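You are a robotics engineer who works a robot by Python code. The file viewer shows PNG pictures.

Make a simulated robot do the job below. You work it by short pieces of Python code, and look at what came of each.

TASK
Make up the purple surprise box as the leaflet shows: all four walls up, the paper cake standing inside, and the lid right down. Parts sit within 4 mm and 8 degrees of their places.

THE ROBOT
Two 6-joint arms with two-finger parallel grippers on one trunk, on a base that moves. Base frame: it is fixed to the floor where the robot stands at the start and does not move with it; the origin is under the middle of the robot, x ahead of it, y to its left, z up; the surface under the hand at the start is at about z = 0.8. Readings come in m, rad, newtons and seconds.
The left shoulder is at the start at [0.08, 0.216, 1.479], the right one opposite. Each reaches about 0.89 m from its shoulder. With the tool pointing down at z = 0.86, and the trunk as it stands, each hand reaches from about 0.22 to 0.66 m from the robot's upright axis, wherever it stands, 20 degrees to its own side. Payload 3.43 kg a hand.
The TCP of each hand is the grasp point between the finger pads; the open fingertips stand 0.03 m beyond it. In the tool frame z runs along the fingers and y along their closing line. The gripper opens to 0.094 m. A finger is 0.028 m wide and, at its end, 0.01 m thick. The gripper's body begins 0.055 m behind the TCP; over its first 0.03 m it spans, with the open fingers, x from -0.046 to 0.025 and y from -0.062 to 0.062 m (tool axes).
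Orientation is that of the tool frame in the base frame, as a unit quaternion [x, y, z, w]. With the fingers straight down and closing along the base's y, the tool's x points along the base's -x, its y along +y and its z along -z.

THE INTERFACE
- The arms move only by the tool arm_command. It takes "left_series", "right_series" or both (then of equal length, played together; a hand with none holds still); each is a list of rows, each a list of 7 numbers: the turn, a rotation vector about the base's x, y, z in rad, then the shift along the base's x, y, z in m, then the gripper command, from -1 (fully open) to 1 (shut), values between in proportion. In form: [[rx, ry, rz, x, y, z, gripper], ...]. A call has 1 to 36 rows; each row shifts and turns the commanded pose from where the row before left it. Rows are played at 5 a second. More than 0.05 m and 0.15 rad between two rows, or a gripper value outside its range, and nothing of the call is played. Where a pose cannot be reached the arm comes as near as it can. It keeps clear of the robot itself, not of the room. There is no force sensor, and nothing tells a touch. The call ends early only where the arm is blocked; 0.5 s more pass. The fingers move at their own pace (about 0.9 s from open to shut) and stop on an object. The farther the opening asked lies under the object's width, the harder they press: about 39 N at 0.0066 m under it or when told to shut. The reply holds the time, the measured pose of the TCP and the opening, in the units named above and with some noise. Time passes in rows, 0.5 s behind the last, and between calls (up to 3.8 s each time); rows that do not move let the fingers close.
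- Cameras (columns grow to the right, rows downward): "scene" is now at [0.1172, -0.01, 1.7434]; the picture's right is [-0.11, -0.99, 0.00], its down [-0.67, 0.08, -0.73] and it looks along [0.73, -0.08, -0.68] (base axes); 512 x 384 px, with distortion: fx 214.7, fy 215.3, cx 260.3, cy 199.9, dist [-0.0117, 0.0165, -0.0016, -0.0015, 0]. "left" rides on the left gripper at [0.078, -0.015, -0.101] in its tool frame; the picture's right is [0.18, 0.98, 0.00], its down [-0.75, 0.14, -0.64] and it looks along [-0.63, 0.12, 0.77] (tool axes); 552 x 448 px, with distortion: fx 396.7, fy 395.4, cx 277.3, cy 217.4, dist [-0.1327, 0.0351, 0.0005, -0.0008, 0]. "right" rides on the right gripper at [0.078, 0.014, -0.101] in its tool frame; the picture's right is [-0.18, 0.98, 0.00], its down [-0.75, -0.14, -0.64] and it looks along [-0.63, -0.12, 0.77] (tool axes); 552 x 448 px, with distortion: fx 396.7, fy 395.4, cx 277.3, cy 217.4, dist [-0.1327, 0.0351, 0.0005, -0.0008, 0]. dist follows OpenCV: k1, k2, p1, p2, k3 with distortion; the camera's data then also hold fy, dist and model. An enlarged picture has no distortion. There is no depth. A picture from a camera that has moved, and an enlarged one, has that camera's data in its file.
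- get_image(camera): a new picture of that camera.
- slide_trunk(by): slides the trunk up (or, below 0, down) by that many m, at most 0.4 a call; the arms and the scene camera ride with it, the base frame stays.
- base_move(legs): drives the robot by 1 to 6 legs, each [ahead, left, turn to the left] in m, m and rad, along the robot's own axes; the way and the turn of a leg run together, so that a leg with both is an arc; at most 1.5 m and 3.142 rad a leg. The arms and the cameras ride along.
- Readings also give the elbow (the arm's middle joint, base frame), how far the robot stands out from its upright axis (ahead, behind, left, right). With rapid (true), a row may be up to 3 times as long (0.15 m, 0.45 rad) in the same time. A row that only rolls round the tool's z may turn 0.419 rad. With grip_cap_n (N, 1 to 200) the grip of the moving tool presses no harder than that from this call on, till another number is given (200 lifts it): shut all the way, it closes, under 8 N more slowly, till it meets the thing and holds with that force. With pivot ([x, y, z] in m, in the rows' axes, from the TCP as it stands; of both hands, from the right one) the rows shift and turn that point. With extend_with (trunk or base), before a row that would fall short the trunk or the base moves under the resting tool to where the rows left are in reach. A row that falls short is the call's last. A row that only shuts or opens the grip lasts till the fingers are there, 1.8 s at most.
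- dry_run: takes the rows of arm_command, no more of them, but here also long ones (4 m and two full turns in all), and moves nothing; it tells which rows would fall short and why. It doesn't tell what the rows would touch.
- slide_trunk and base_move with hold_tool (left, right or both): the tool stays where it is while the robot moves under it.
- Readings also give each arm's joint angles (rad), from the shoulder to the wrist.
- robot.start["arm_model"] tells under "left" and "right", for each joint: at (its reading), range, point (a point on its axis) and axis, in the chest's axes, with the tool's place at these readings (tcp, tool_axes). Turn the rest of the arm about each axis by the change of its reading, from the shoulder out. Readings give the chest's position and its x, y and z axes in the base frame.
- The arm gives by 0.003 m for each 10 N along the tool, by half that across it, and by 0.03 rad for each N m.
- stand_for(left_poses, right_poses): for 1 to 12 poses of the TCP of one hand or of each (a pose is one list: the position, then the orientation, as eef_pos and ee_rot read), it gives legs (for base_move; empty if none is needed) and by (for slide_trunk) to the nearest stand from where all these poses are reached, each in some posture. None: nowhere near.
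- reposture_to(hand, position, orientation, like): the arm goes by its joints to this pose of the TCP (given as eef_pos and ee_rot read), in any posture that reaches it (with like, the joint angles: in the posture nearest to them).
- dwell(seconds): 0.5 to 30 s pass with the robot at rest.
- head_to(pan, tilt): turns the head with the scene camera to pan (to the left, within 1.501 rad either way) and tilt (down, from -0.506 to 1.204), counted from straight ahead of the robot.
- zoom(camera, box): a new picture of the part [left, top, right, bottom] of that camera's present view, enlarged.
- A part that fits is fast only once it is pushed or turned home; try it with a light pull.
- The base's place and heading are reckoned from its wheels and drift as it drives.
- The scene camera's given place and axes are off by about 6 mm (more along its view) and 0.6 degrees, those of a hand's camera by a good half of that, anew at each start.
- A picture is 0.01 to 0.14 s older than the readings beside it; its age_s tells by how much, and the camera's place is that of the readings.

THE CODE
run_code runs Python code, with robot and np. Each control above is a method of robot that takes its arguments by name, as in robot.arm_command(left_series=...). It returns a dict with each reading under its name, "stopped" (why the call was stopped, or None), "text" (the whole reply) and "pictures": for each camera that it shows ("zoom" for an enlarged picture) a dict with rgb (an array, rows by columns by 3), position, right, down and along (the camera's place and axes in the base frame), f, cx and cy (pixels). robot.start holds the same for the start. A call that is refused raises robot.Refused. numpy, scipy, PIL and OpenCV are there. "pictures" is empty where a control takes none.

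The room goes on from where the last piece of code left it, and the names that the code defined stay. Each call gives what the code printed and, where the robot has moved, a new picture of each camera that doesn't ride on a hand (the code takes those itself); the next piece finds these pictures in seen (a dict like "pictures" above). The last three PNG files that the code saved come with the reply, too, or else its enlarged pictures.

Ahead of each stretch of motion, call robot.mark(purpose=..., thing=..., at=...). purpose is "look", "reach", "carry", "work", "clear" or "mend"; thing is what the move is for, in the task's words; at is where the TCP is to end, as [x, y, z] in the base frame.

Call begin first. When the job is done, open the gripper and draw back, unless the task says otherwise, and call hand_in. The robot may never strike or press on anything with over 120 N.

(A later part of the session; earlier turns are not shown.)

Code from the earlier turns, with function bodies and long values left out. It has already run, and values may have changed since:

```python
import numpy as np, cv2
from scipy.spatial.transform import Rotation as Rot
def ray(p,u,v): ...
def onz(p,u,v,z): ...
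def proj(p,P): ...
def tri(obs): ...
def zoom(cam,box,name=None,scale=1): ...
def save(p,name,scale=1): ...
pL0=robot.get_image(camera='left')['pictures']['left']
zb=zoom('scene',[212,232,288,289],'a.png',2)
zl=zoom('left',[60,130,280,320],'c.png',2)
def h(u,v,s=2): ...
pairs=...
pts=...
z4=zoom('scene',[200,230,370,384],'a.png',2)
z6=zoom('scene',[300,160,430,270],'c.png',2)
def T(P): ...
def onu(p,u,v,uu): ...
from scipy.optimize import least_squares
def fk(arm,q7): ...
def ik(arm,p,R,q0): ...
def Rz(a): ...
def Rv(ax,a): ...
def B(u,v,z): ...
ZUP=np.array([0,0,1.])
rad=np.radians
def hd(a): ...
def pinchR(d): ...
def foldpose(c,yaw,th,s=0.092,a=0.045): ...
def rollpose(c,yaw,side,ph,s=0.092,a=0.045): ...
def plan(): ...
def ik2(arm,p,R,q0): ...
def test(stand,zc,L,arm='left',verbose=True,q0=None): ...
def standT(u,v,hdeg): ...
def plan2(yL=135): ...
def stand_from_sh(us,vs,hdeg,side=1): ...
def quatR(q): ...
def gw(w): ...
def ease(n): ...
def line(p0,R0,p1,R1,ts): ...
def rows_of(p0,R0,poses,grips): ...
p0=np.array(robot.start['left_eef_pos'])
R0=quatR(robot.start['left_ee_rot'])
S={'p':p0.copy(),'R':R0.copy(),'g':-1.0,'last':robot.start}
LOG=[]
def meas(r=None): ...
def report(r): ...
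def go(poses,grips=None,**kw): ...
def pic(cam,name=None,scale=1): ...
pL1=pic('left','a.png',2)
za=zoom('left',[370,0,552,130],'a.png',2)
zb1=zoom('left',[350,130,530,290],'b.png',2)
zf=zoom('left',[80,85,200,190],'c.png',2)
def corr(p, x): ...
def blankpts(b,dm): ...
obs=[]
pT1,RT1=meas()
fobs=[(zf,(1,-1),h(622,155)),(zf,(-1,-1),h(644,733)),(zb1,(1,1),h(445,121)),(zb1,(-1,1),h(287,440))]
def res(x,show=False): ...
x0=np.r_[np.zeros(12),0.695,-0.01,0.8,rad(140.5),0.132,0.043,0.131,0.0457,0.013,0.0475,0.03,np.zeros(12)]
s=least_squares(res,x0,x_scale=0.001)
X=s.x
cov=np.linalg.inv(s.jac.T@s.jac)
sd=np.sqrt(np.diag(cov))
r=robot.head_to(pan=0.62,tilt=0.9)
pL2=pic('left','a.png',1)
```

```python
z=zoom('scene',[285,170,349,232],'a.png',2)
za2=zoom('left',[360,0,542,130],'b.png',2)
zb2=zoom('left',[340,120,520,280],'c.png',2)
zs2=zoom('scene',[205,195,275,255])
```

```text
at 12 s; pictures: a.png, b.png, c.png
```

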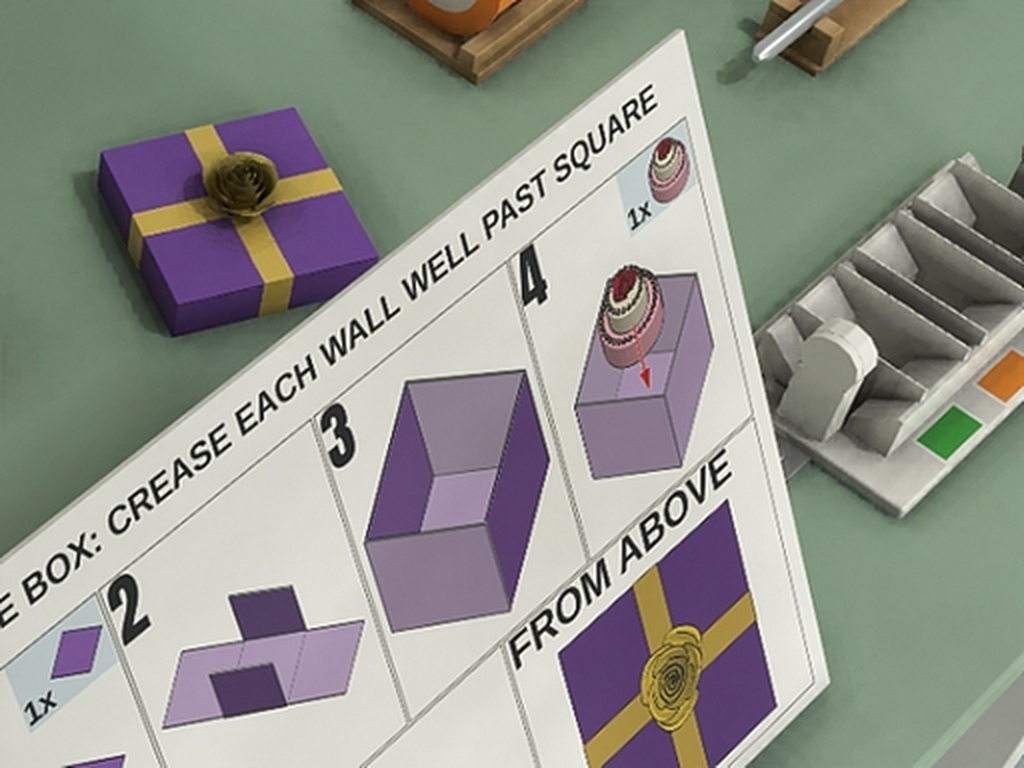

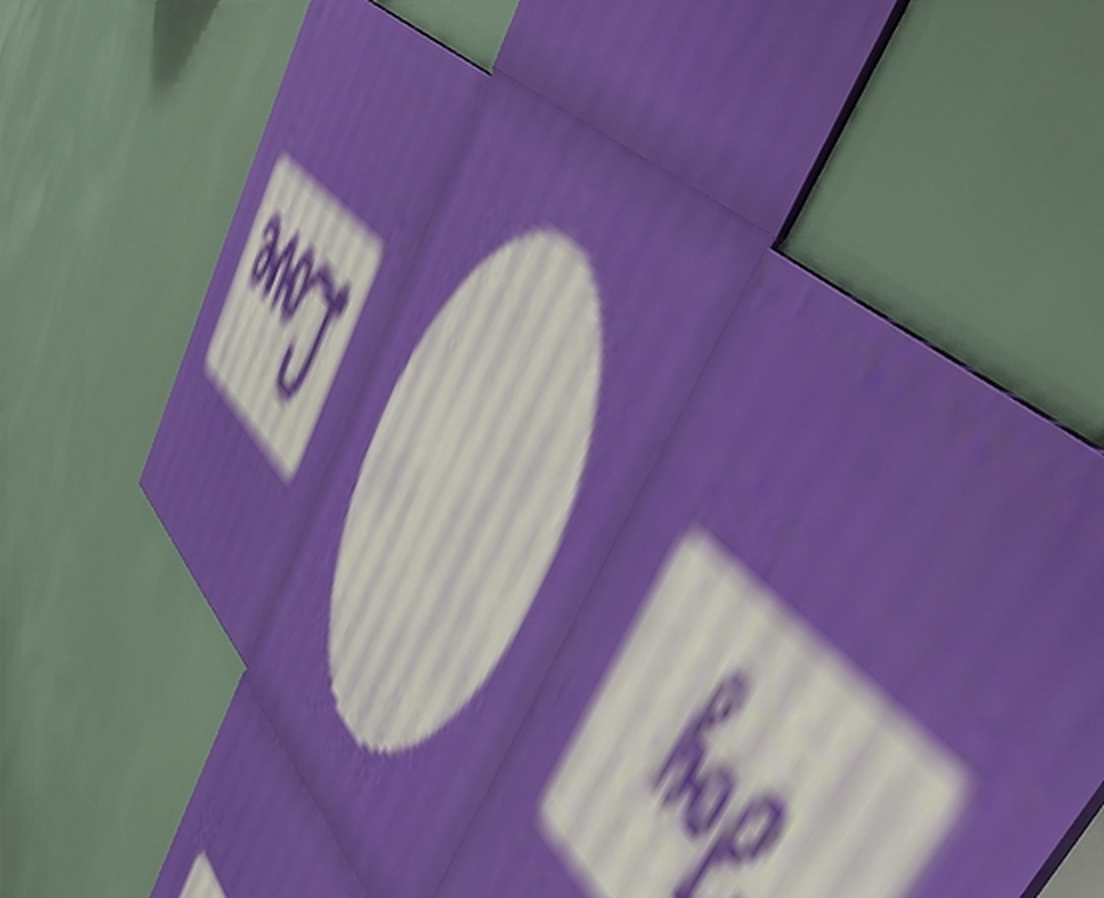

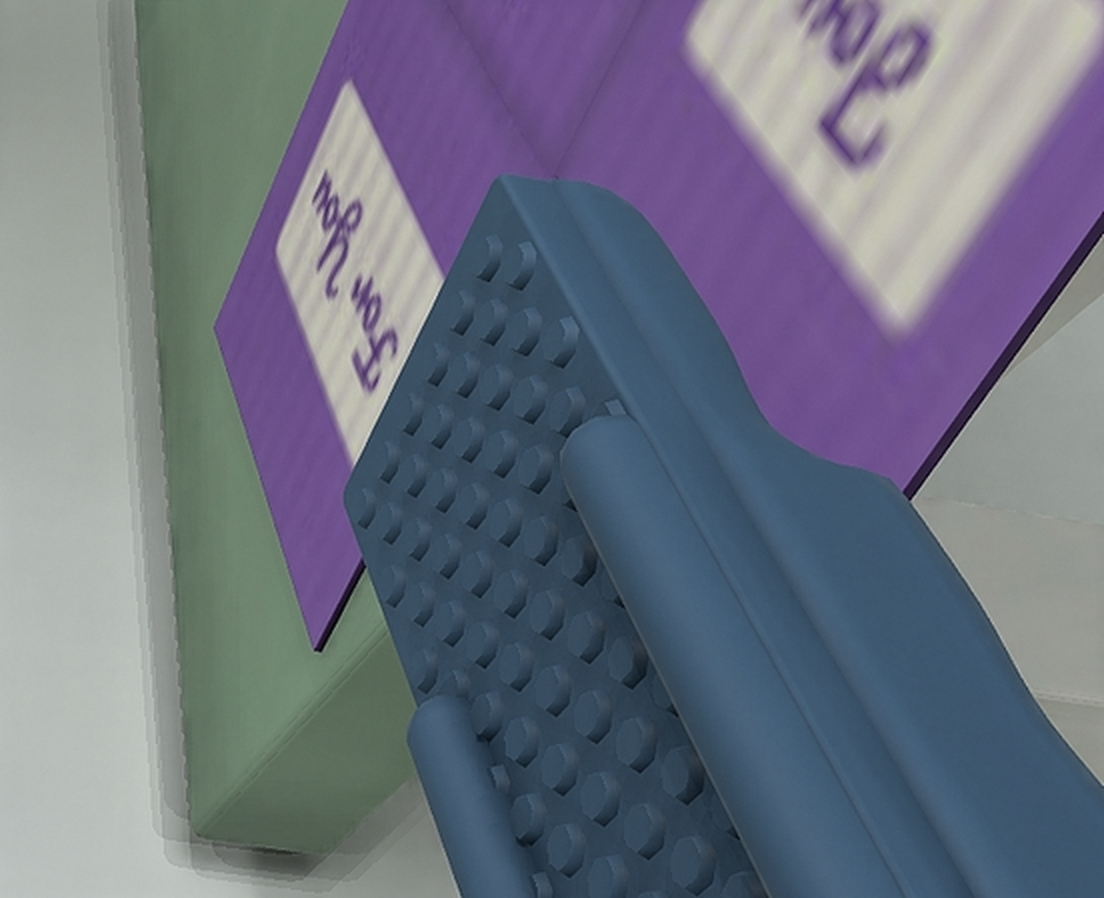

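```python
obs2=[('L2',za2,k,h(*a),0.8) for k,a in {'LO1':(139,483),'I_FL':(246,668),'I_LS':(493,76),'I_SJ':(771,247)}.items()]+[('L2',zb2,k,h(*a),0.8) for k,a in {'FO2':(214,329),'FO1':(315,649)}.items()]
def res(x,show=False):
    cl,cs,b,dm,fg,n0,n1,b2,n2=x[:6],x[6:12],x[12:16],x[16:20],x[20:23],x[23:29],x[29:35],x[35:38],x[38:44]
    P=blankpts(b,dm); P2=blankpts([b2[0],b2[1],b[2],b2[2]],dm); r=[]
    for t,p,k,uv,s in obs+obs2:
        q=corr(p,cs) if t=='S' else corr(p,cl+{'L0':n0,'L1':n1,'L2':n2}[t])
        e=proj(q,(P2 if t=='L2' else P)[k])-uv; r+=list(e/s)
        if show and t=='L2': print(t,k,e)
    for p,(sx,sy),uv in fobs:
        e=proj(corr(p,cl),pT1+RT1@np.array([sx*fg[0],sy*fg[1],fg[2]]))-uv; r+=list(e/3)
    r+=list(cl[:3]/[0.002,0.002,0.004])+list(cl[3:]/0.004)+list(cs[:3]/[0.004,0.004,0.008])+list(cs[3:]/0.008)
    r+=[(fg[0]-0.014)/0.0003,(fg[1]-0.048)/0.001,(fg[2]-0.03)/0.001]
    for n in (n0,n1,n2): r+=list(n[:3]/0.0004)+list(n[3:]/0.0015)
    return np.array(r)
s=least_squares(res,np.r_[X,X[12],X[13],X[15],np.zeros(6)],x_scale=0.001); X2=s.x; res(X2,True)
sd=np.sqrt(np.diag(np.linalg.inv(s.jac.T@s.jac))); print('cost',2*s.cost)
for n,sl in (('cl',slice(0,6)),('cs',slice(6,12)),('b',slice(12,16)),('dm',slice(16,20)),('fg',slice(20,23)),('b2',slice(35,38))): print(n,X2[sl],sd[sl])
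CL=X2[:6].copy(); CS=X2[6:12].copy(); DM=X2[16:20].copy(); ZB=X2[14]
print(np.degrees(X2[[15,37]]))
ZT=ZB-0.0015
print('table corner/edge',onz(corr(zb2,CL),*h(192,833),ZT),onz(corr(zb2,CL),*h(385,625),ZT))
for p_,a in ((zb,(33,226)),(zb,(403,694)),(z4,(563,607)),(z6,(277,106)),(z4,(410,314)),(z4,(569,499))): print(onz(corr(p_,CS),*h(*a),ZT))
```

```text
L2 LO1 [0.1216 0.8211]
L2 I_FL [ 0.134  -0.4608]
L2 I_LS [-1.0082  0.0388]
L2 I_SJ [0.8107 0.3625]
L2 FO2 [ 0.0947 -0.977 ]
L2 FO1 [0.0578 0.0586]
cost 45.29877241606858
cl [-0.0027 -0.0027  0.008   0.0012 -0.0064 -0.0021] [0.0003 0.0006 0.0011 0.0021 0.0015 0.0015]
cs [-0.0001 -0.0016 -0.0028  0.001  -0.0105  0.0063] [0.0033 0.0032 0.0049 0.0029 0.0027 0.0031]
b [ 0.6973 -0.0005  0.8033  2.4547] [0.0019 0.0009 0.0011 0.0024]
dm [0.1325 0.0438 0.1327 0.0455] [0.0009 0.0003 0.0009 0.0003]
fg [0.014  0.0487 0.0299] [0.0002 0.0005 0.0008]
b2 [0.697  0.001  2.4557] [0.002  0.001  0.0033]
[140.6453 140.7027]
table corner/edge [0.7937 0.1705 0.8018] [0.7262 0.1269 0.8018]
[0.7921 0.1684 0.8018]
[0.5863 0.0341 0.8018]
[ 0.3037 -0.1491  0.8018]
[ 1.3387 -0.663   0.8018]
[ 0.5316 -0.0642  0.8018]
[ 0.3726 -0.17    0.8018]
at 12 s; pictures: none, as the robot has not moved
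```

```python
C=np.array([0.7935,0.170,ZT]); hU=rad(33.1); U=hd(hU); V=np.cross(ZUP,U)
robot.mark(purpose='reach',thing='purple surprise box (overhanging wall)',at=[0.54,0.124,0.805])
r=robot.slide_trunk(by=-0.119); S['last']=r; S['p'],S['R']=meas(r); report(r)
pL3=pic('left','a.png',2)
zc3=zoom('left',[230,0,370,220],'b.png',2)
zs3=zoom('scene',[180,170,280,250],'c.png',2)
```

```text
t 14.2 stopped None p [0.5389 0.1241 0.8047] dp mm [0. 0. 0.] dR deg [0. 0. 0.] w 0.094 q [ 87. -10.   0.  70.  94. -82. -30.] chest [-0.0006, -0.0021, 1.3615]
at 14 s; pictures: scene, a.png, b.png, c.png
```

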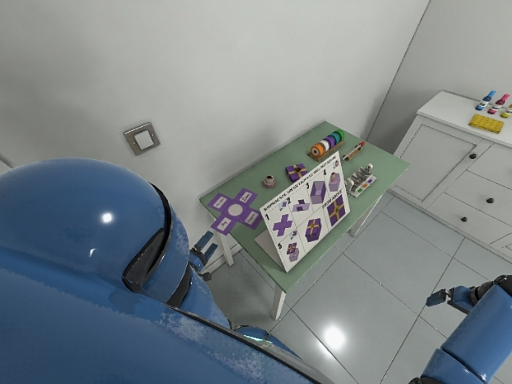

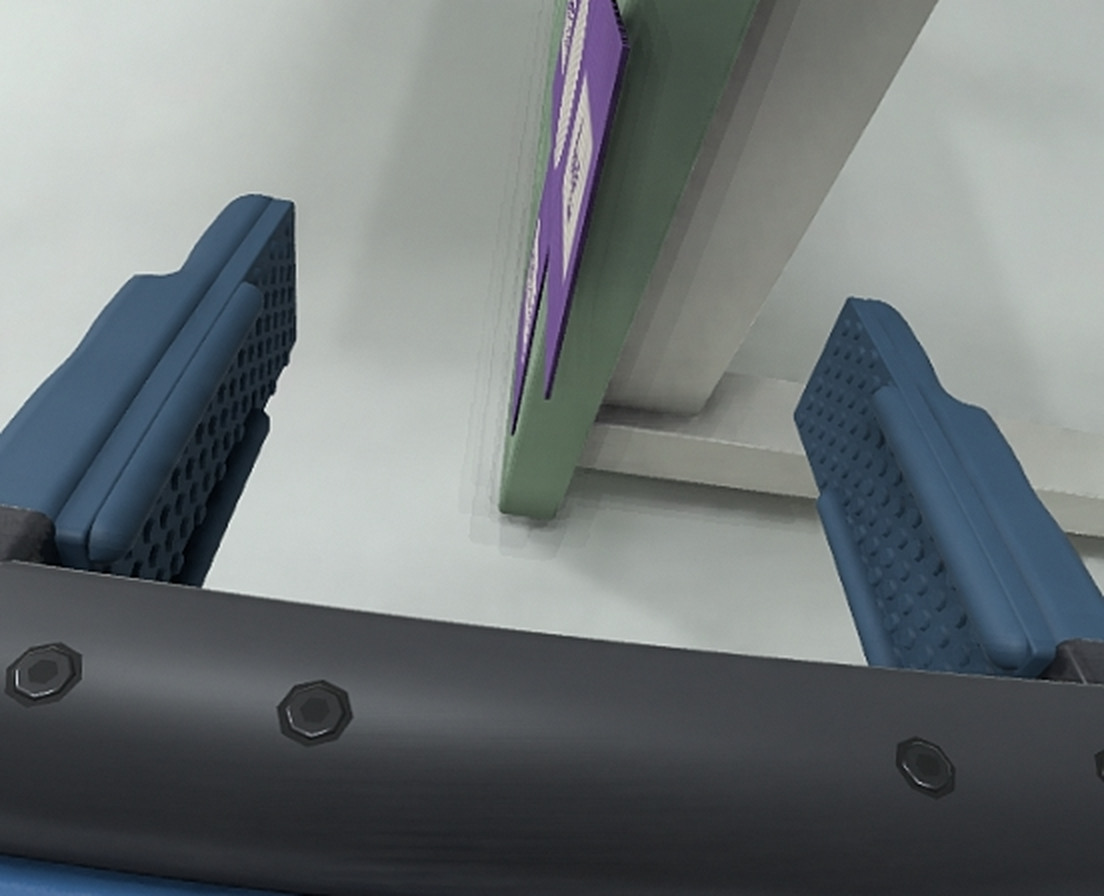

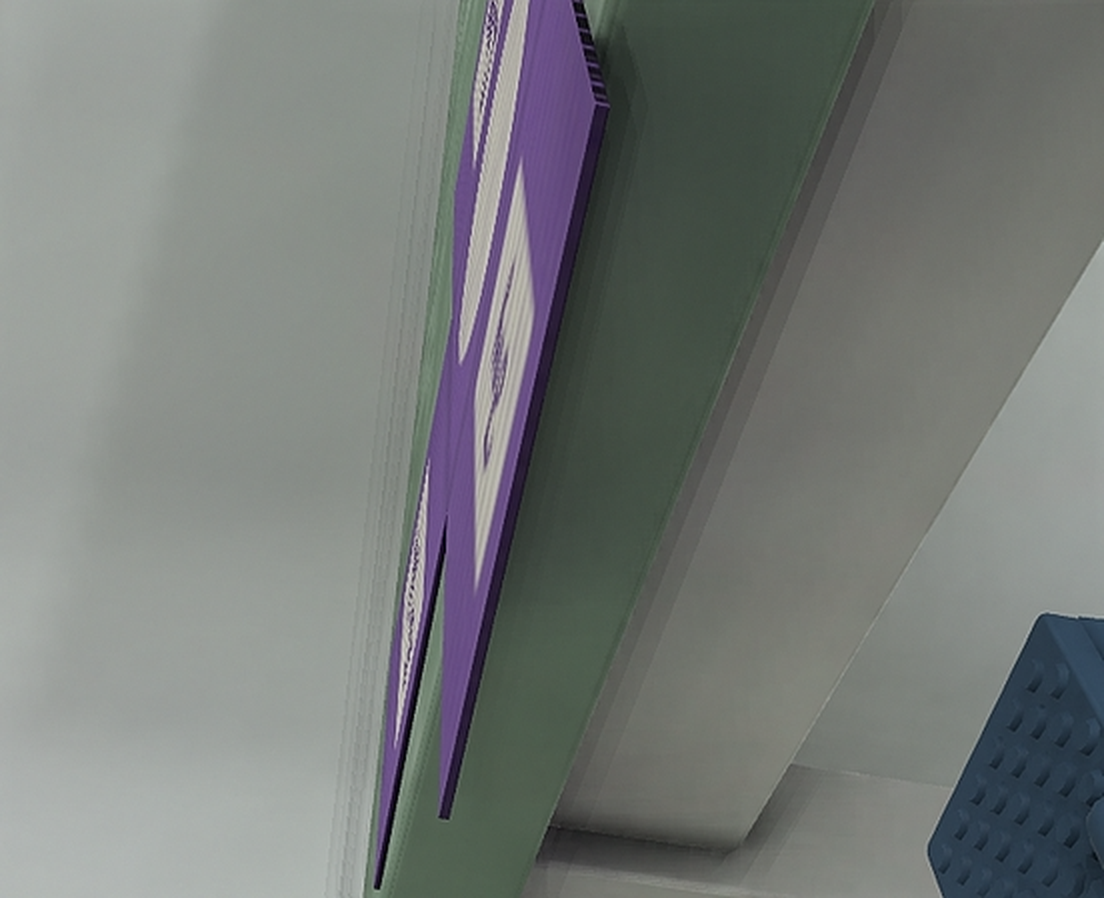

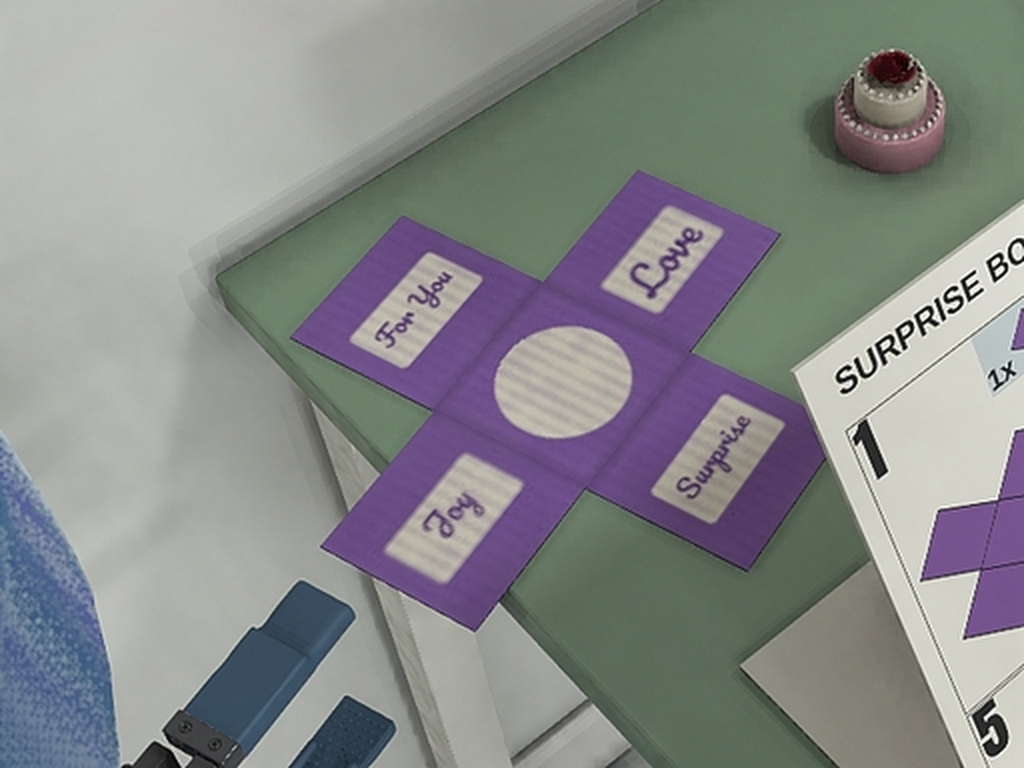

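```python
obs3=[('L3',zc3,k,h(*a),0.6) for k,a in {'JoyO2':(595,105),'JoyO1':(438,818),'FO1':(374,888)}.items()]
obs3+=[('S3',zs3,k,h(*a),0.7) for k,a in {'JoyO1':(320,547),'JoyO2':(477,631),'I_JF':(432,409),'FO1':(290,338),'FO2':(402,215),'I_FL':(543,281),'LO1':(639,169),'LO2':(781,234),'I_LS':(692,353),'SO2':(750,570),'I_SJ':(586,488)}.items()]
def res(x,show=False):
    cl,cs,b,dm,fg,n0,n1,b2,n2,n3,ns=x[:6],x[6:12],x[12:16],x[16:20],x[20:23],x[23:29],x[29:35],x[35:38],x[38:44],x[44:50],x[50:56]
    P=blankpts(b,dm); P2=blankpts([b2[0],b2[1],b[2],b2[2]],dm); r=[]
    for t,p,k,uv,s in obs+obs2+obs3:
        q=corr(p,cs+(ns if t=='S3' else 0)) if t[0]=='S' else corr(p,cl+{'L0':n0,'L1':n1,'L2':n2,'L3':n3}[t])
        e=proj(q,(P2 if t in('L2','L3','S3') else P)[k])-uv; r+=list(e/s)
        if show and t[-1]=='3': print(t,k,e)
    for p,(sx,sy),uv in fobs:
        e=proj(corr(p,cl),pT1+RT1@np.array([sx*fg[0],sy*fg[1],fg[2]]))-uv; r+=list(e/3)
    r+=list(cl[:3]/[0.002,0.002,0.004])+list(cl[3:]/0.004)+list(cs[:3]/[0.004,0.004,0.008])+list(cs[3:]/0.008)
    r+=[(fg[0]-0.014)/0.0003,(fg[1]-0.048)/0.001,(fg[2]-0.03)/0.001]
    for n in (n0,n1,n2,n3): r+=list(n[:3]/0.0004)+list(n[3:]/0.0015)
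    r+=list(ns[:3]/0.001)+list(ns[3:]/0.002)
    return np.array(r)
s=least_squares(res,np.r_[X2,np.zeros(12)],x_scale=0.001); X3=s.x; res(X3,True)
sd=np.sqrt(np.diag(np.linalg.inv(s.jac.T@s.jac))); print('cost',2*s.cost)
for n,sl in (('cl',slice(0,6)),('cs',slice(6,12)),('b',slice(12,16)),('dm',slice(16,20)),('fg',slice(20,23)),('b2',slice(35,38)),('n3',slice(44,50)),('ns',slice(50,56))): print(n,X3[sl],sd[sl])
CL=X3[:6].copy(); CS=X3[6:12]+X3[50:56]; DM=X3[16:20].copy(); ZB=X3[14]
print(np.degrees(X3[[15,37]]))
P2=blankpts([X3[35],X3[36],ZB,X3[37]],DM)
q=corr(zc3,CL)
for k,a,b_ in (('JoyO2',(595,105),(609,107)),('JoyO1',(438,818),(449,819))):
    dd=np.linalg.norm(P2[k]-q['position']); o,d1=ray(q,*h(*a)); o,d2=ray(q,*h(*b_)); print(k,o+d1*dd,o+d2*dd, 'tool',S['R'].T@(o+(d1+d2)/2*dd-S['p']))
```

```text
L3 JoyO2 [ 0.1983 -0.3048]
L3 JoyO1 [0.1803 0.0202]
L3 FO1 [-0.4871  0.1978]
S3 JoyO1 [ 0.1379 -0.4397]
S3 JoyO2 [-0.5825  0.1406]
S3 I_JF [1.3361 0.8211]
S3 FO1 [-0.0075 -0.496 ]
S3 FO2 [0.1294 0.0613]
S3 I_FL [0.1608 0.4848]
S3 LO1 [-0.3715  0.2691]
S3 LO2 [ 0.3165 -0.3706]
S3 I_LS [-0.7045 -0.6211]
S3 SO2 [-0.6228  0.2424]
S3 I_SJ [ 0.0652 -0.1389]
cost 67.87328878055658
cl [-0.0025 -0.0027  0.008   0.0011 -0.0074 -0.0016] [0.0003 0.0005 0.001  0.002  0.0013 0.0014]
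cs [-0.002  -0.0013 -0.0009  0.0005 -0.009   0.0065] [0.0029 0.0027 0.0033 0.0024 0.0025 0.0027]
b [ 0.6967 -0.0003  0.8039  2.454 ] [0.0014 0.0007 0.0005 0.0022]
dm [0.1322 0.0438 0.1324 0.0454] [0.0006 0.0002 0.0005 0.0002]
fg [0.014  0.0487 0.03  ] [0.0002 0.0005 0.0008]
b2 [0.6969 0.0023 2.4548] [0.0015 0.0007 0.0027]
n3 [ 0.0003 -0.0005 -0.0004  0.0008 -0.0005  0.0003] [0.0004 0.0003 0.0003 0.0013 0.0012 0.0014]
ns [-0.0004 -0.0001  0.0003  0.0004 -0.0008  0.0009] [0.0009 0.0009 0.0009 0.0012 0.0012 0.0017]
[140.6023 140.6514]
JoyO2 [0.5672 0.0531 0.804 ] [0.5671 0.0531 0.8027] tool [0.0381 0.0009 0.0663]
JoyO1 [0.6224 0.1207 0.804 ] [0.6222 0.1206 0.8025] tool [-0.0492  0.0011  0.0675]
at 14 s; pictures: none, as the robot has not moved
```

```python
ZT=0.8025; C[2]=ZT
cB=np.array([0.6969,0.0023,0.8040]); yB=rad(140.65); A=0.0447
pp,Rp=foldpose(cB,yB,0,s=0.1352-A,a=A)
robot.mark(purpose='reach',thing='purple surprise box (overhanging wall)',at=pp.tolist())
n=8
r=go(line(S['p'],S['R'],pp,Rp,ease(n)),[gw(w) for w in np.r_[np.linspace(0.08,0.022,5),[0.022]*3]])
pL4=pic('left','a.png',2)
zc4=zoom('left',[200,0,400,300],'b.png',2)
```

```text
t 16.3 stopped None p [0.593  0.09   0.8048] dp mm [0.6 2.  0.8] dR deg [-0.12 -0.5   0.02] w 0.0224 q [ 72.  -6.   0.  65. 102. -71. -33.] chest [-0.0004, -0.002, 1.3615]
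at 16 s; pictures: scene, a.png, b.png
```

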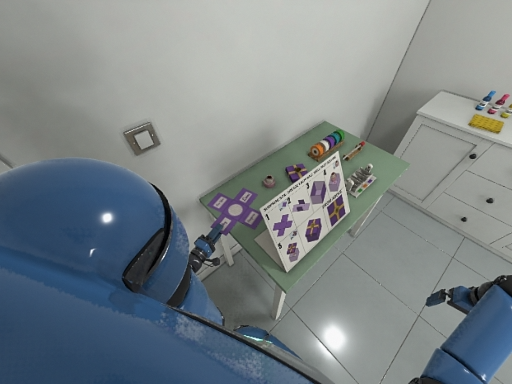

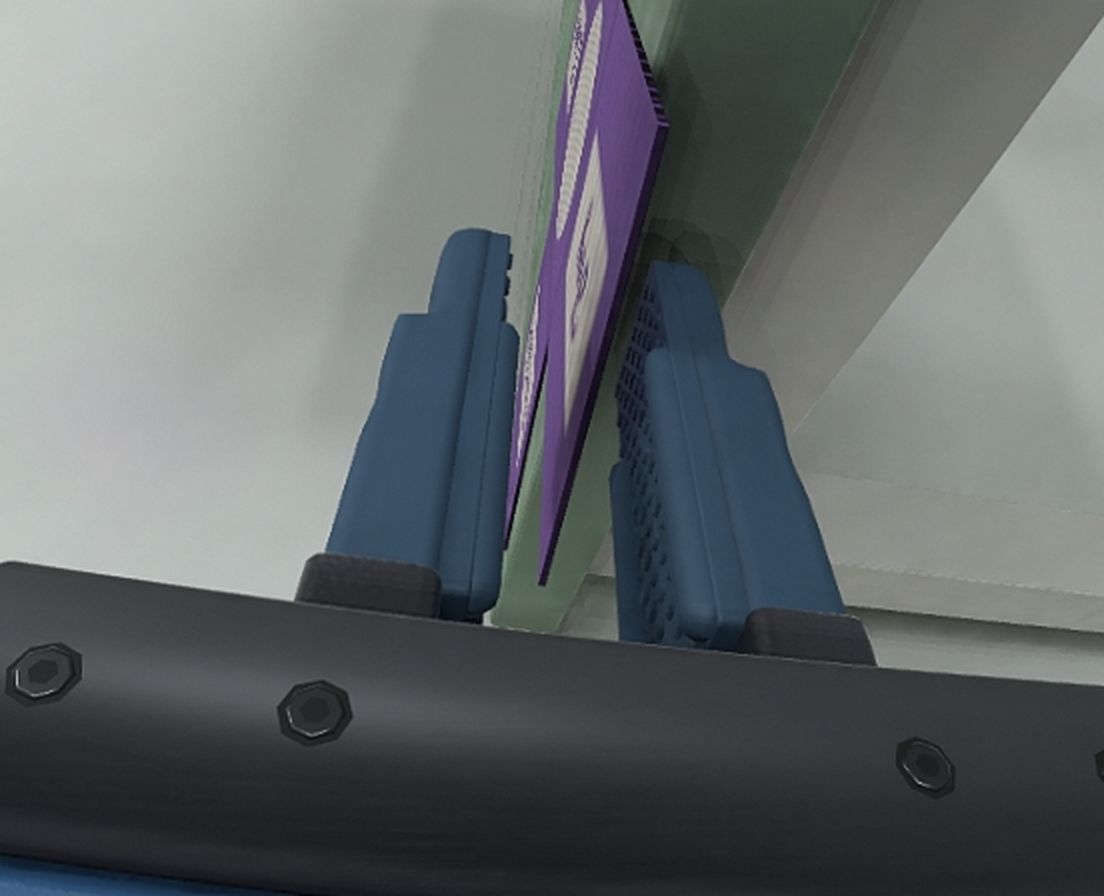

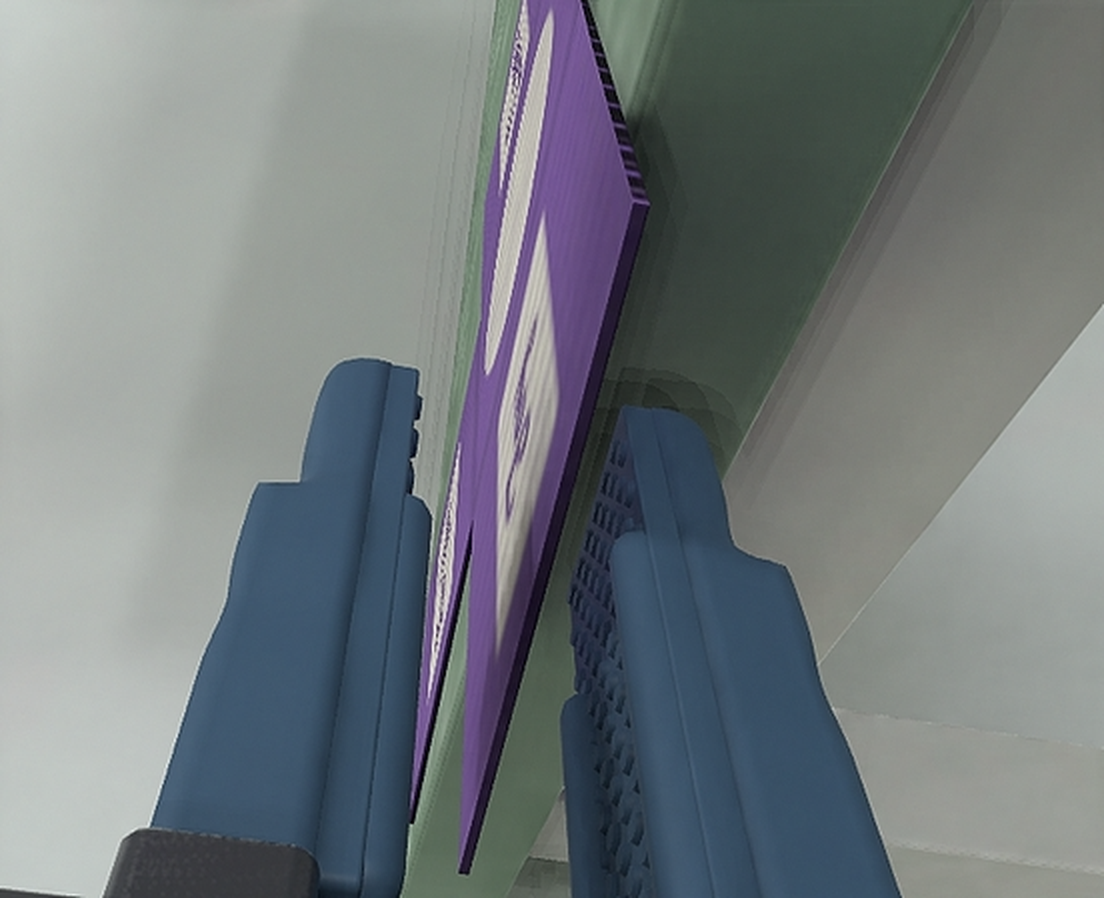

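```python
pm,Rm=meas(); q=corr(zc4,CL)
for k,a in (('JoyO2',(633,203)),('JoyO1',(458,872))): print(k,proj(q,P2[k]),h(*a), (onz(q,*h(*a),0.804)))
# bookkeeping: the commanded pose is offset from my tracked one; take the reading as the pose
S['p'],S['R']=pm,Rm
pp,Rp=foldpose(np.r_[cB[:2],0.8039],yB,0,s=0.1352-A,a=A)
r=go([(pp,Rp)],[gw(0.012)]) if False else None
r=go([(pp,Rp),(pp,Rp)],[gw(0.012),1.0])
pL5=pic('left'); zc5=zoom('left',[200,0,400,300],'b.png',2)
zs5=zoom('scene',[195,180,275,245],'c.png',2)
```

```text
JoyO2 [320.6188 106.5205] (316.25, 101.25) [0.5709 0.0499 0.804 ]
JoyO1 [231.8428 437.1688] (228.75, 435.75) [0.6289 0.121  0.804 ]
t 17.3 stopped None p [0.5941 0.0856 0.803 ] dp mm [ 1.7 -2.4 -0.9] dR deg [-0.18  0.    0.02] w 0.0001 q [ 72.  -6.   0.  65. 102. -70. -32.] chest [-0.0003, -0.0019, 1.3615]
at 17 s; pictures: scene, b.png, c.png
```

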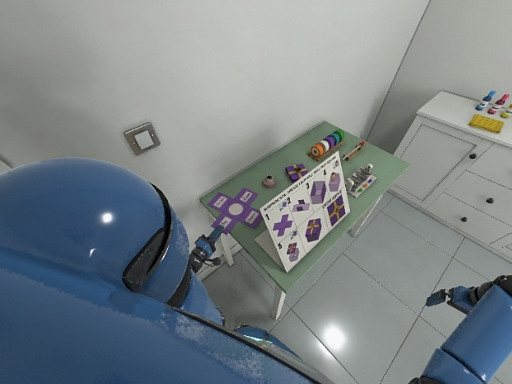

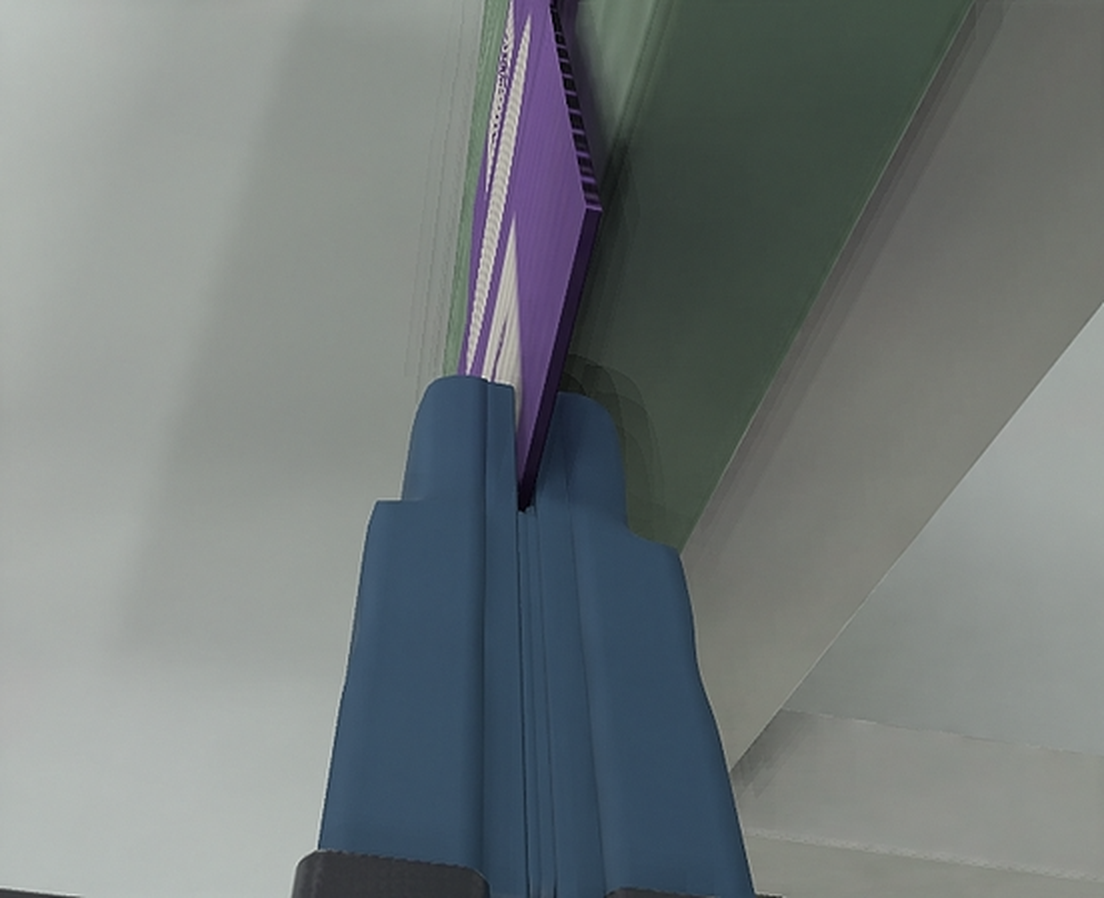

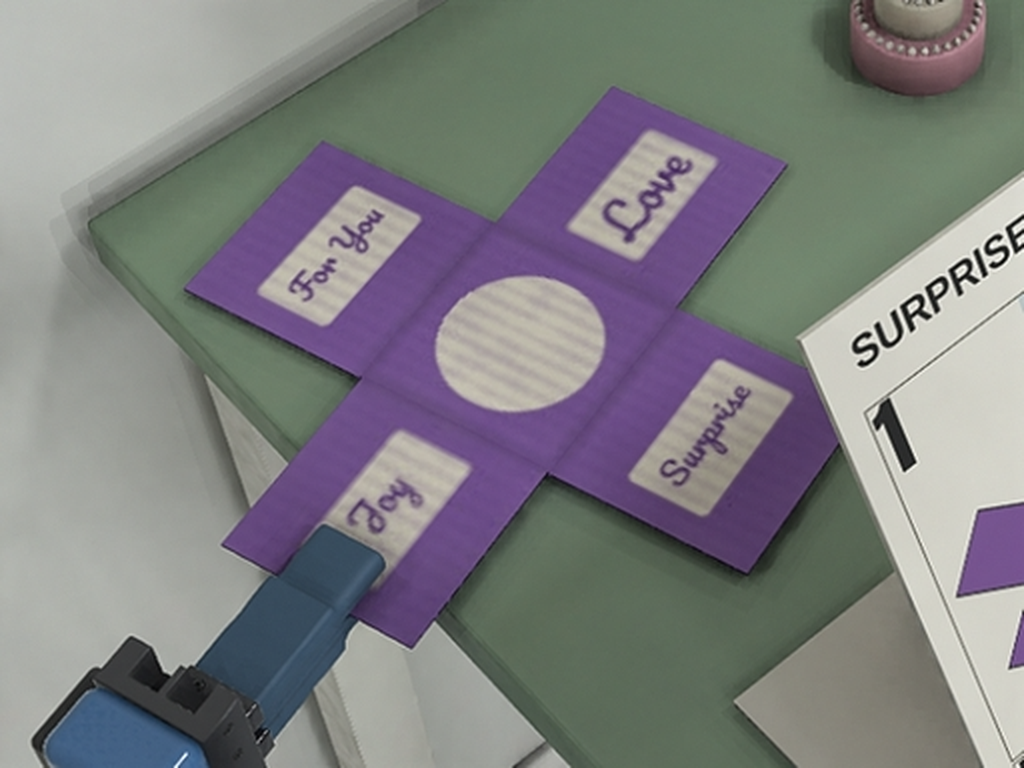

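```python
# tool pose from a picture's nominal camera pose
_A=np.c_[pL1['right'],pL1['down'],pL1['along']]; u_,_,vt=np.linalg.svd(_A); _A=u_@vt
A0=np.c_[pL0['right'],pL0['down'],pL0['along']]
print('mount from pL1',RT1.T@(pL1['position']-pT1), RT1.T@_A)
print('mount from pL0',R0.T@(pL0['position']-p0), R0.T@A0)
MP=RT1.T@(pL1['position']-pT1); MR=RT1.T@_A
def toolof(p):
    A_=np.c_[p['right'],p['down'],p['along']]; u_,_,vt=np.linalg.svd(A_); R=(u_@vt)@MR.T
    return np.array(p['position'])-R@MP,R
for nm,p_ in (('L2',pL2),('L3',pL3),('zc3',zc3),('L4',pL4),('zc4',zc4),('L5',pL5),('zc5',zc5),('now',pic('left')),('now',pic('left'))):
    a,b=toolof(p_); print(nm,a,np.degrees(Rot.from_matrix(b@Rp.T).as_rotvec()),p_['age_s'])
print('cmd',pp)
q=corr(zs5,CS)
o5={'JoyO1':(221,546),'JoyO2':(413,648),'I_JF':(360,378),'FO1':(184,290),'FO2':(323,141),'I_FL':(498,221),'LO1':(613,86),'LO2':(789,164),'I_LS':(679,307),'SO2':(748,572),'I_SJ':(547,472)}
for k,a in o5.items(): print(k,np.round((onz(q,*h(*a),0.804)-P2[k])*1e3,1))
q=corr(zc5,CL); pm,Rm=toolof(zc5)
for k,a in (('JoyO2',(587,208)),):
    dd=np.linalg.norm(P2[k]-q['position']); o,d1=ray(q,*h(*a)); print(o+d1*dd,Rm.T@(o+d1*dd-pm))
print(LOG[-1])
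```

```text
mount from pL1 [ 0.077  -0.0129 -0.1009] [[ 0.1838 -0.7534 -0.6313]
 [ 0.983   0.1413  0.1176]
 [ 0.0006 -0.6422  0.7666]]
mount from pL0 [ 0.0777 -0.0154 -0.1011] [[ 0.1849 -0.7529 -0.6316]
 [ 0.9827  0.1407  0.12  ]
 [-0.0014 -0.643   0.7659]]
L2 [0.5393 0.1245 0.9263] [0.1978 0.1329 0.8415] 0.055
L3 [0.5397 0.1257 0.8077] [0.2407 0.2183 0.8906] 0.04
zc3 [0.5397 0.1257 0.8077] [0.2407 0.2183 0.8906] 0.04
L4 [0.5917 0.0889 0.8073] [-0.2315 -0.2522 -0.1517] 0.041
zc4 [0.5917 0.0889 0.8073] [-0.2315 -0.2522 -0.1517] 0.041
L5 [0.5919 0.0862 0.8054] [-0.116   0.1797 -0.1489] 0.053
zc5 [0.5919 0.0862 0.8054] [-0.116   0.1797 -0.1489] 0.053
now [0.5919 0.0862 0.8054] [-0.116   0.1797 -0.1489] 0.053
now [0.5919 0.0862 0.8054] [-0.116   0.1797 -0.1489] 0.053
cmd [0.5924 0.088  0.8039]
JoyO1 [ 3.3 -1.7  0.1]
JoyO2 [ 4.3 -2.   0.1]
I_JF [ 4.3 -1.2  0.1]
FO1 [ 3.  -1.9  0.1]
FO2 [ 2.6 -2.4  0.1]
I_FL [ 3.6 -3.   0.1]
LO1 [ 2.1 -2.3  0.1]
LO2 [ 2.3 -2.1  0.1]
I_LS [ 3.4 -2.9  0.1]
SO2 [ 4.9 -2.   0.1]
I_SJ [ 4.4 -1.5  0.1]
[0.5665 0.0503 0.8069] [ 0.0439 -0.0013  0.0033]
clock: 17.3
left_eef_pos: [0.5941, 0.0856, 0.803]
left_ee_rot: [0.303, -0.638, 0.64, -0.302]
left_gripper_width: 0.0001
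left_joint angles: [1.257, -0.101, 0.0, 1.143, 1.78, -1.227, -0.562]
left_elbow: [0.2075, 0.1002, 0.9967]
right_eef_pos: [0.1489, -0.6235, 0.8899]
right_ee_rot: [0.377, 0.926, 0.001, 0.0]
right_gripper_width: 0.094
right_joint angles: [0.264, 0.37, 0.0, 1.508, 0.0, -1.878, -0.264]
right_elbow: [-0.0081, -0.3517, 1.0357]
left joints allow a turn about the tool's z of: [2.443, -3.491]
trunk travel left (down, up): [-0.692, 0.148]
robot x, y, heading: [-0.0049, 0.0001, -0.776]
stands out: [0.59, 0.406, 0.519, 0.402]
chest position: [-0.0003, -0.0019, 1.3615]
chest axes: [[0.7139, -0.7002, -0.0002], [0.7002, 0.7139, 0.0], [0.0002, -0.0001, 1.0]]
head pan, tilt: [0.62, 0.902]
at 17 s; pictures: none, as the robot has not moved
```

```python
MP=np.array([0.0778,-0.0150,-0.1011]); 
_A=np.c_[[0.184,0.983,0.0],[-0.7533,0.1412,-0.6423],[-0.6314,0.1182,0.7664]]; u_,_,vt=np.linalg.svd(_A); MR=u_@vt
def toolcam(p):
    q=dict(p); q['position']=MP.copy(); q['right'],q['down'],q['along']=MR.T; return q
obs4=[('L4',zc4,k,h(*a),0.6) for k,a in (('JoyO2',(633,203)),('JoyO1',(458,872)))]
fobs4=[(zc4,(1,-1),h(419,369)),(zc4,(1,1),h(622,406))]
def res(x,show=False):
    cl,cs,b,dm,fg,n0,n1,b2,n2,n3,ns,n4=x[:6],x[6:12],x[12:16],x[16:20],x[20:23],x[23:29],x[29:35],x[35:38],x[38:44],x[44:50],x[50:56],x[56:62]
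    P=blankpts(b,dm); P2=blankpts([b2[0],b2[1],b[2],b2[2]],dm); r=[]
    for t,p,k,uv,s in obs+obs2+obs3+obs4:
        q=corr(p,cs+(ns if t=='S3' else 0)) if t[0]=='S' else corr(p,cl+{'L0':n0,'L1':n1,'L2':n2,'L3':n3,'L4':n4}[t])
        e=proj(q,(P2 if t in('L2','L3','S3','L4') else P)[k])-uv; r+=list(e/s)
        if show and t[-1] in '34' and t[0]=='L': print(t,k,e)
    for ff,dw in ((fobs,0),(fobs4,(0.0224-0.094)/2)):
      for p,(sx,sy),uv in ff:
        e=proj(corr(toolcam(p),cl),np.array([sx*fg[0],sy*(fg[1]+dw),fg[2]]))-uv; r+=list(e/2)
        if show: print('f',e)
    r+=list(cl[:3]/[0.002,0.002,0.004])+list(cl[3:]/0.004)+list(cs[:3]/[0.004,0.004,0.008])+list(cs[3:]/0.008)
    r+=[(fg[0]-0.014)/0.0003,(fg[1]-0.048)/0.001,(fg[2]-0.03)/0.001]
    for n in (n0,n1,n2,n3,n4): r+=list(n[:3]/0.001)+list(n[3:]/0.003)
    r+=list(ns[:3]/0.001)+list(ns[3:]/0.002)
    return np.array(r)
s=least_squares(res,np.r_[X3,np.zeros(6)],x_scale=0.001); X4=s.x; res(X4,True)
sd=np.sqrt(np.diag(np.linalg.inv(s.jac.T@s.jac))); print('cost',2*s.cost)
for n,sl in (('cl',slice(0,6)),('cs',slice(6,12)),('b',slice(12,16)),('dm',slice(16,20)),('fg',slice(20,23)),('b2',slice(35,38)),('n0',slice(23,29)),('n1',slice(29,35)),('n2',slice(38,44)),('n3',slice(44,50)),('n4',slice(56,62)),('ns',slice(50,56))): print(n,X4[sl],sd[sl])
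CL=X4[:6].copy(); CS=X4[6:12]+X4[50:56]; DM=X4[16:20].copy(); ZB=X4[14]
P2=blankpts([X4[35],X4[36],ZB,X4[37]],DM)
for nm,p_ in (('L0',pL0),('L1',pL1),('L2',pL2),('L3',pL3),('L4',pL4),('L5',pL5)):
    a,b=toolof(p_); print(nm,a,np.degrees(Rot.from_matrix(b@Rp.T).as_rotvec()),p_['age_s'])
q=corr(zc5,CL); pm,Rm=toolof(zc5)
for k,a in (('JoyO2',(587,208)),('JoyO2',(602,209))):
    dd=np.linalg.norm(P2[k]-q['position']); o,d1=ray(q,*h(*a)); print(o+d1*dd,Rm.T@(o+d1*dd-pm))
```

```text
L3 JoyO2 [ 0.012  -0.1118]
L3 JoyO1 [ 0.1819 -0.0177]
L3 FO1 [-0.2912  0.146 ]
L4 JoyO2 [0.0554 0.0551]
L4 JoyO1 [-0.0405 -0.0627]
f [0.7922 0.181 ]
f [-0.6045 -0.0272]
f [-0.9708 -1.332 ]
f [-0.2116  0.6402]
f [-0.6862  0.4726]
f [2.2675 0.0156]
cost 57.63622053418838
cl [-0.0008 -0.0017  0.0096  0.0015 -0.0068 -0.0014] [0.0003 0.0006 0.001  0.0023 0.0017 0.0015]
cs [-0.003  -0.0011  0.0004  0.0007 -0.0093  0.0065] [0.003  0.0027 0.0039 0.0026 0.0028 0.0029]
b [0.6984 0.0009 0.8021 2.4541] [0.0017 0.0011 0.0007 0.0027]
dm [0.1324 0.0438 0.1324 0.0454] [0.0007 0.0002 0.0006 0.0002]
fg [0.0138 0.0483 0.0293] [0.0001 0.0003 0.0008]
b2 [0.6982 0.0028 2.4554] [0.0017 0.001  0.0032]
n0 [-0.0003 -0.      0.0003  0.0014  0.0002  0.0025] [0.0009 0.0009 0.0009 0.0024 0.0023 0.0024]
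n1 [-0.001   0.0002 -0.0001 -0.0004 -0.0019 -0.0024] [0.0007 0.0008 0.0008 0.0022 0.0018 0.0017]
n2 [ 0.0001  0.0005  0.0004 -0.0007 -0.0004 -0.001 ] [0.0007 0.0007 0.0007 0.0021 0.0018 0.0018]
n3 [ 0.0002 -0.0009 -0.0009  0.0002 -0.0018 -0.0001] [0.0007 0.0007 0.0006 0.0022 0.0019 0.0024]
n4 [0.0005 0.0003 0.0004 0.0001 0.0002 0.0005] [0.0006 0.0007 0.0007 0.0028 0.0026 0.0024]
ns [-0.0003 -0.0001  0.0003  0.0003 -0.0002  0.0005] [0.0009 0.0009 0.0009 0.0013 0.0014 0.0018]
L0 [0.4425 0.1277 1.0118] [ 83.4715  39.6217 -39.3975] 0.052
L1 [0.542  0.117  0.9226] [-0.0075  0.145  -0.0981] 0.033
L2 [0.5399 0.125  0.9243] [0.1867 0.0966 0.8359] 0.055
L3 [0.5403 0.1262 0.8057] [0.2296 0.182  0.8849] 0.04
L4 [0.5924 0.0893 0.8053] [-0.2429 -0.2884 -0.1572] 0.041
L5 [0.5926 0.0867 0.8034] [-0.1275  0.1436 -0.1544] 0.053
[0.5677 0.0511 0.8048] [ 0.0432 -0.0013  0.0035]
[0.5675 0.0511 0.8036] [ 0.0434 -0.      0.0033]
at 17 s; pictures: none, as the robot has not moved
```

```python
def trap(total,vmax,acc_rows=3):
    # fractions of a smooth start-stop profile whose largest step is at most vmax
    n=1
    while True:
        i=np.arange(n)+0.5; w=np.minimum(1,np.minimum(i,n-i)/acc_rows); w=w/w.sum()
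        if w.max()*abs(total)<=vmax: return np.cumsum(w)
        n+=1
ZT=0.8006
PF,RF=S['p'].copy(),S['R'].copy()   # flat reference pose
XC=-0.0005; AW=0.0445
def roll(side,ph,PF_=None):
    P_=PF if PF_ is None else PF_
    hp=P_+RF@np.array([XC-side*AW,0,0]); n=-side*RF[:,0]; Rr=Rv(np.cross(ZUP,n),ph)
    return hp+Rr@(P_-hp),Rr@RF
def rollseq(side,a,b,vmax=7.5): return [roll(side,rad(a+(b-a)*t)) for t in trap(b-a,vmax)]
print(roll(1,rad(100))[0],T(roll(1,rad(100))[0]))
robot.mark(purpose='work',thing='purple surprise box (crease the first wall)',at=roll(1,rad(100))[0].tolist())
r=go(rollseq(1,0,100),1)
pA100=pic('left','a.png',1.5); zA100=zoom('scene',[185,165,285,245],'b.png',2)
print(toolof(pA100)[0]-S['p'],np.degrees(Rot.from_matrix(toolof(pA100)[1]@S['R'].T).as_rotvec()))
```

```text
[0.6258 0.1289 0.8482] [-0.1629  0.0571  0.8482]
t 21.0 stopped None p [0.6259 0.1263 0.8471] dp mm [ 0.1 -2.6 -1.1] dR deg [-0.27 -0.05 -0.2 ] w 0.0001 q [ 76.  -2.   0.  71.  97. -73.  77.] chest [-0.0002, -0.0018, 1.3615]
[-0.0006 -0.0004 -0.0015] [-0.1592 -0.1901 -0.2432]
at 21 s; pictures: scene, a.png, b.png
```

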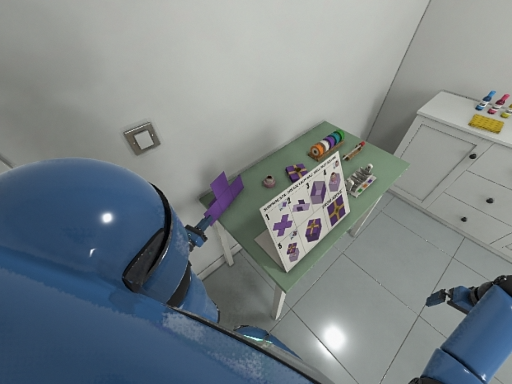

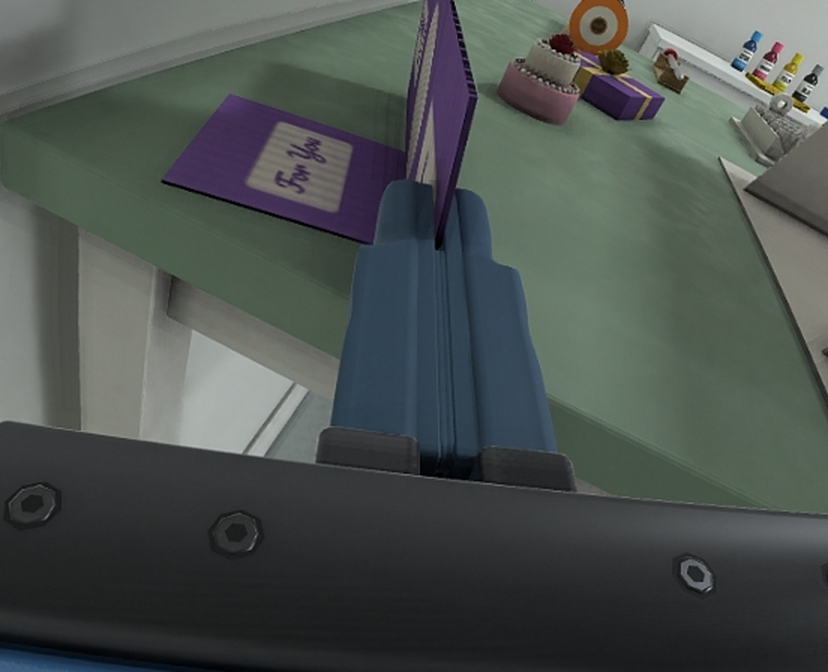

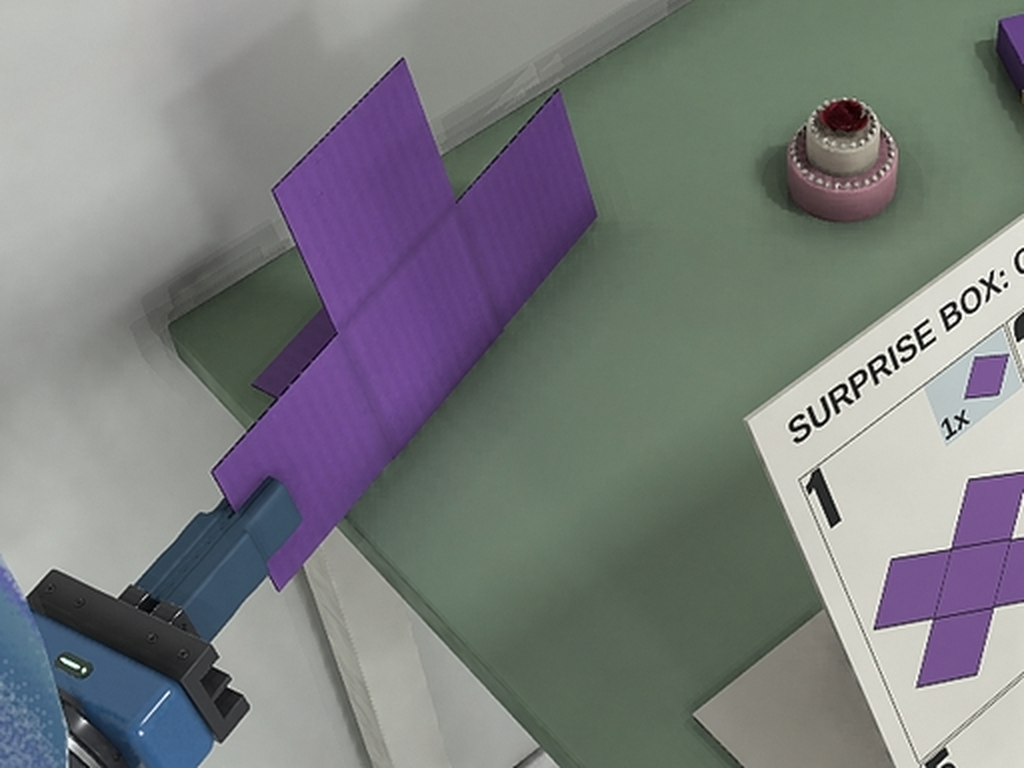

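```python
zFA=zoom('left',[95,40,295,180],'a.png',2)
zCk=zoom('left',[320,0,450,100],'b.png',2)
robot.mark(purpose='work',thing='purple surprise box (let the first wall spring back)',at=roll(1,rad(45))[0].tolist())
r=go(rollseq(1,100,45),1)
pA45=pic('left'); zA45=zoom('scene',[185,165,285,245]); zF45=zoom('left',[95,20,345,200],'c.png',2)
```

```text
t 23.6 stopped None p [0.6008 0.0963 0.8353] dp mm [ 0.1 -1.9 -0.4] dR deg [ 0.16  0.35 -0.03] w 0.0001 q [ 73.  -7.   0.  74.  99. -70.  21.] chest [-0.0003, -0.0019, 1.3615]
at 24 s; pictures: scene, a.png, b.png, c.png
```

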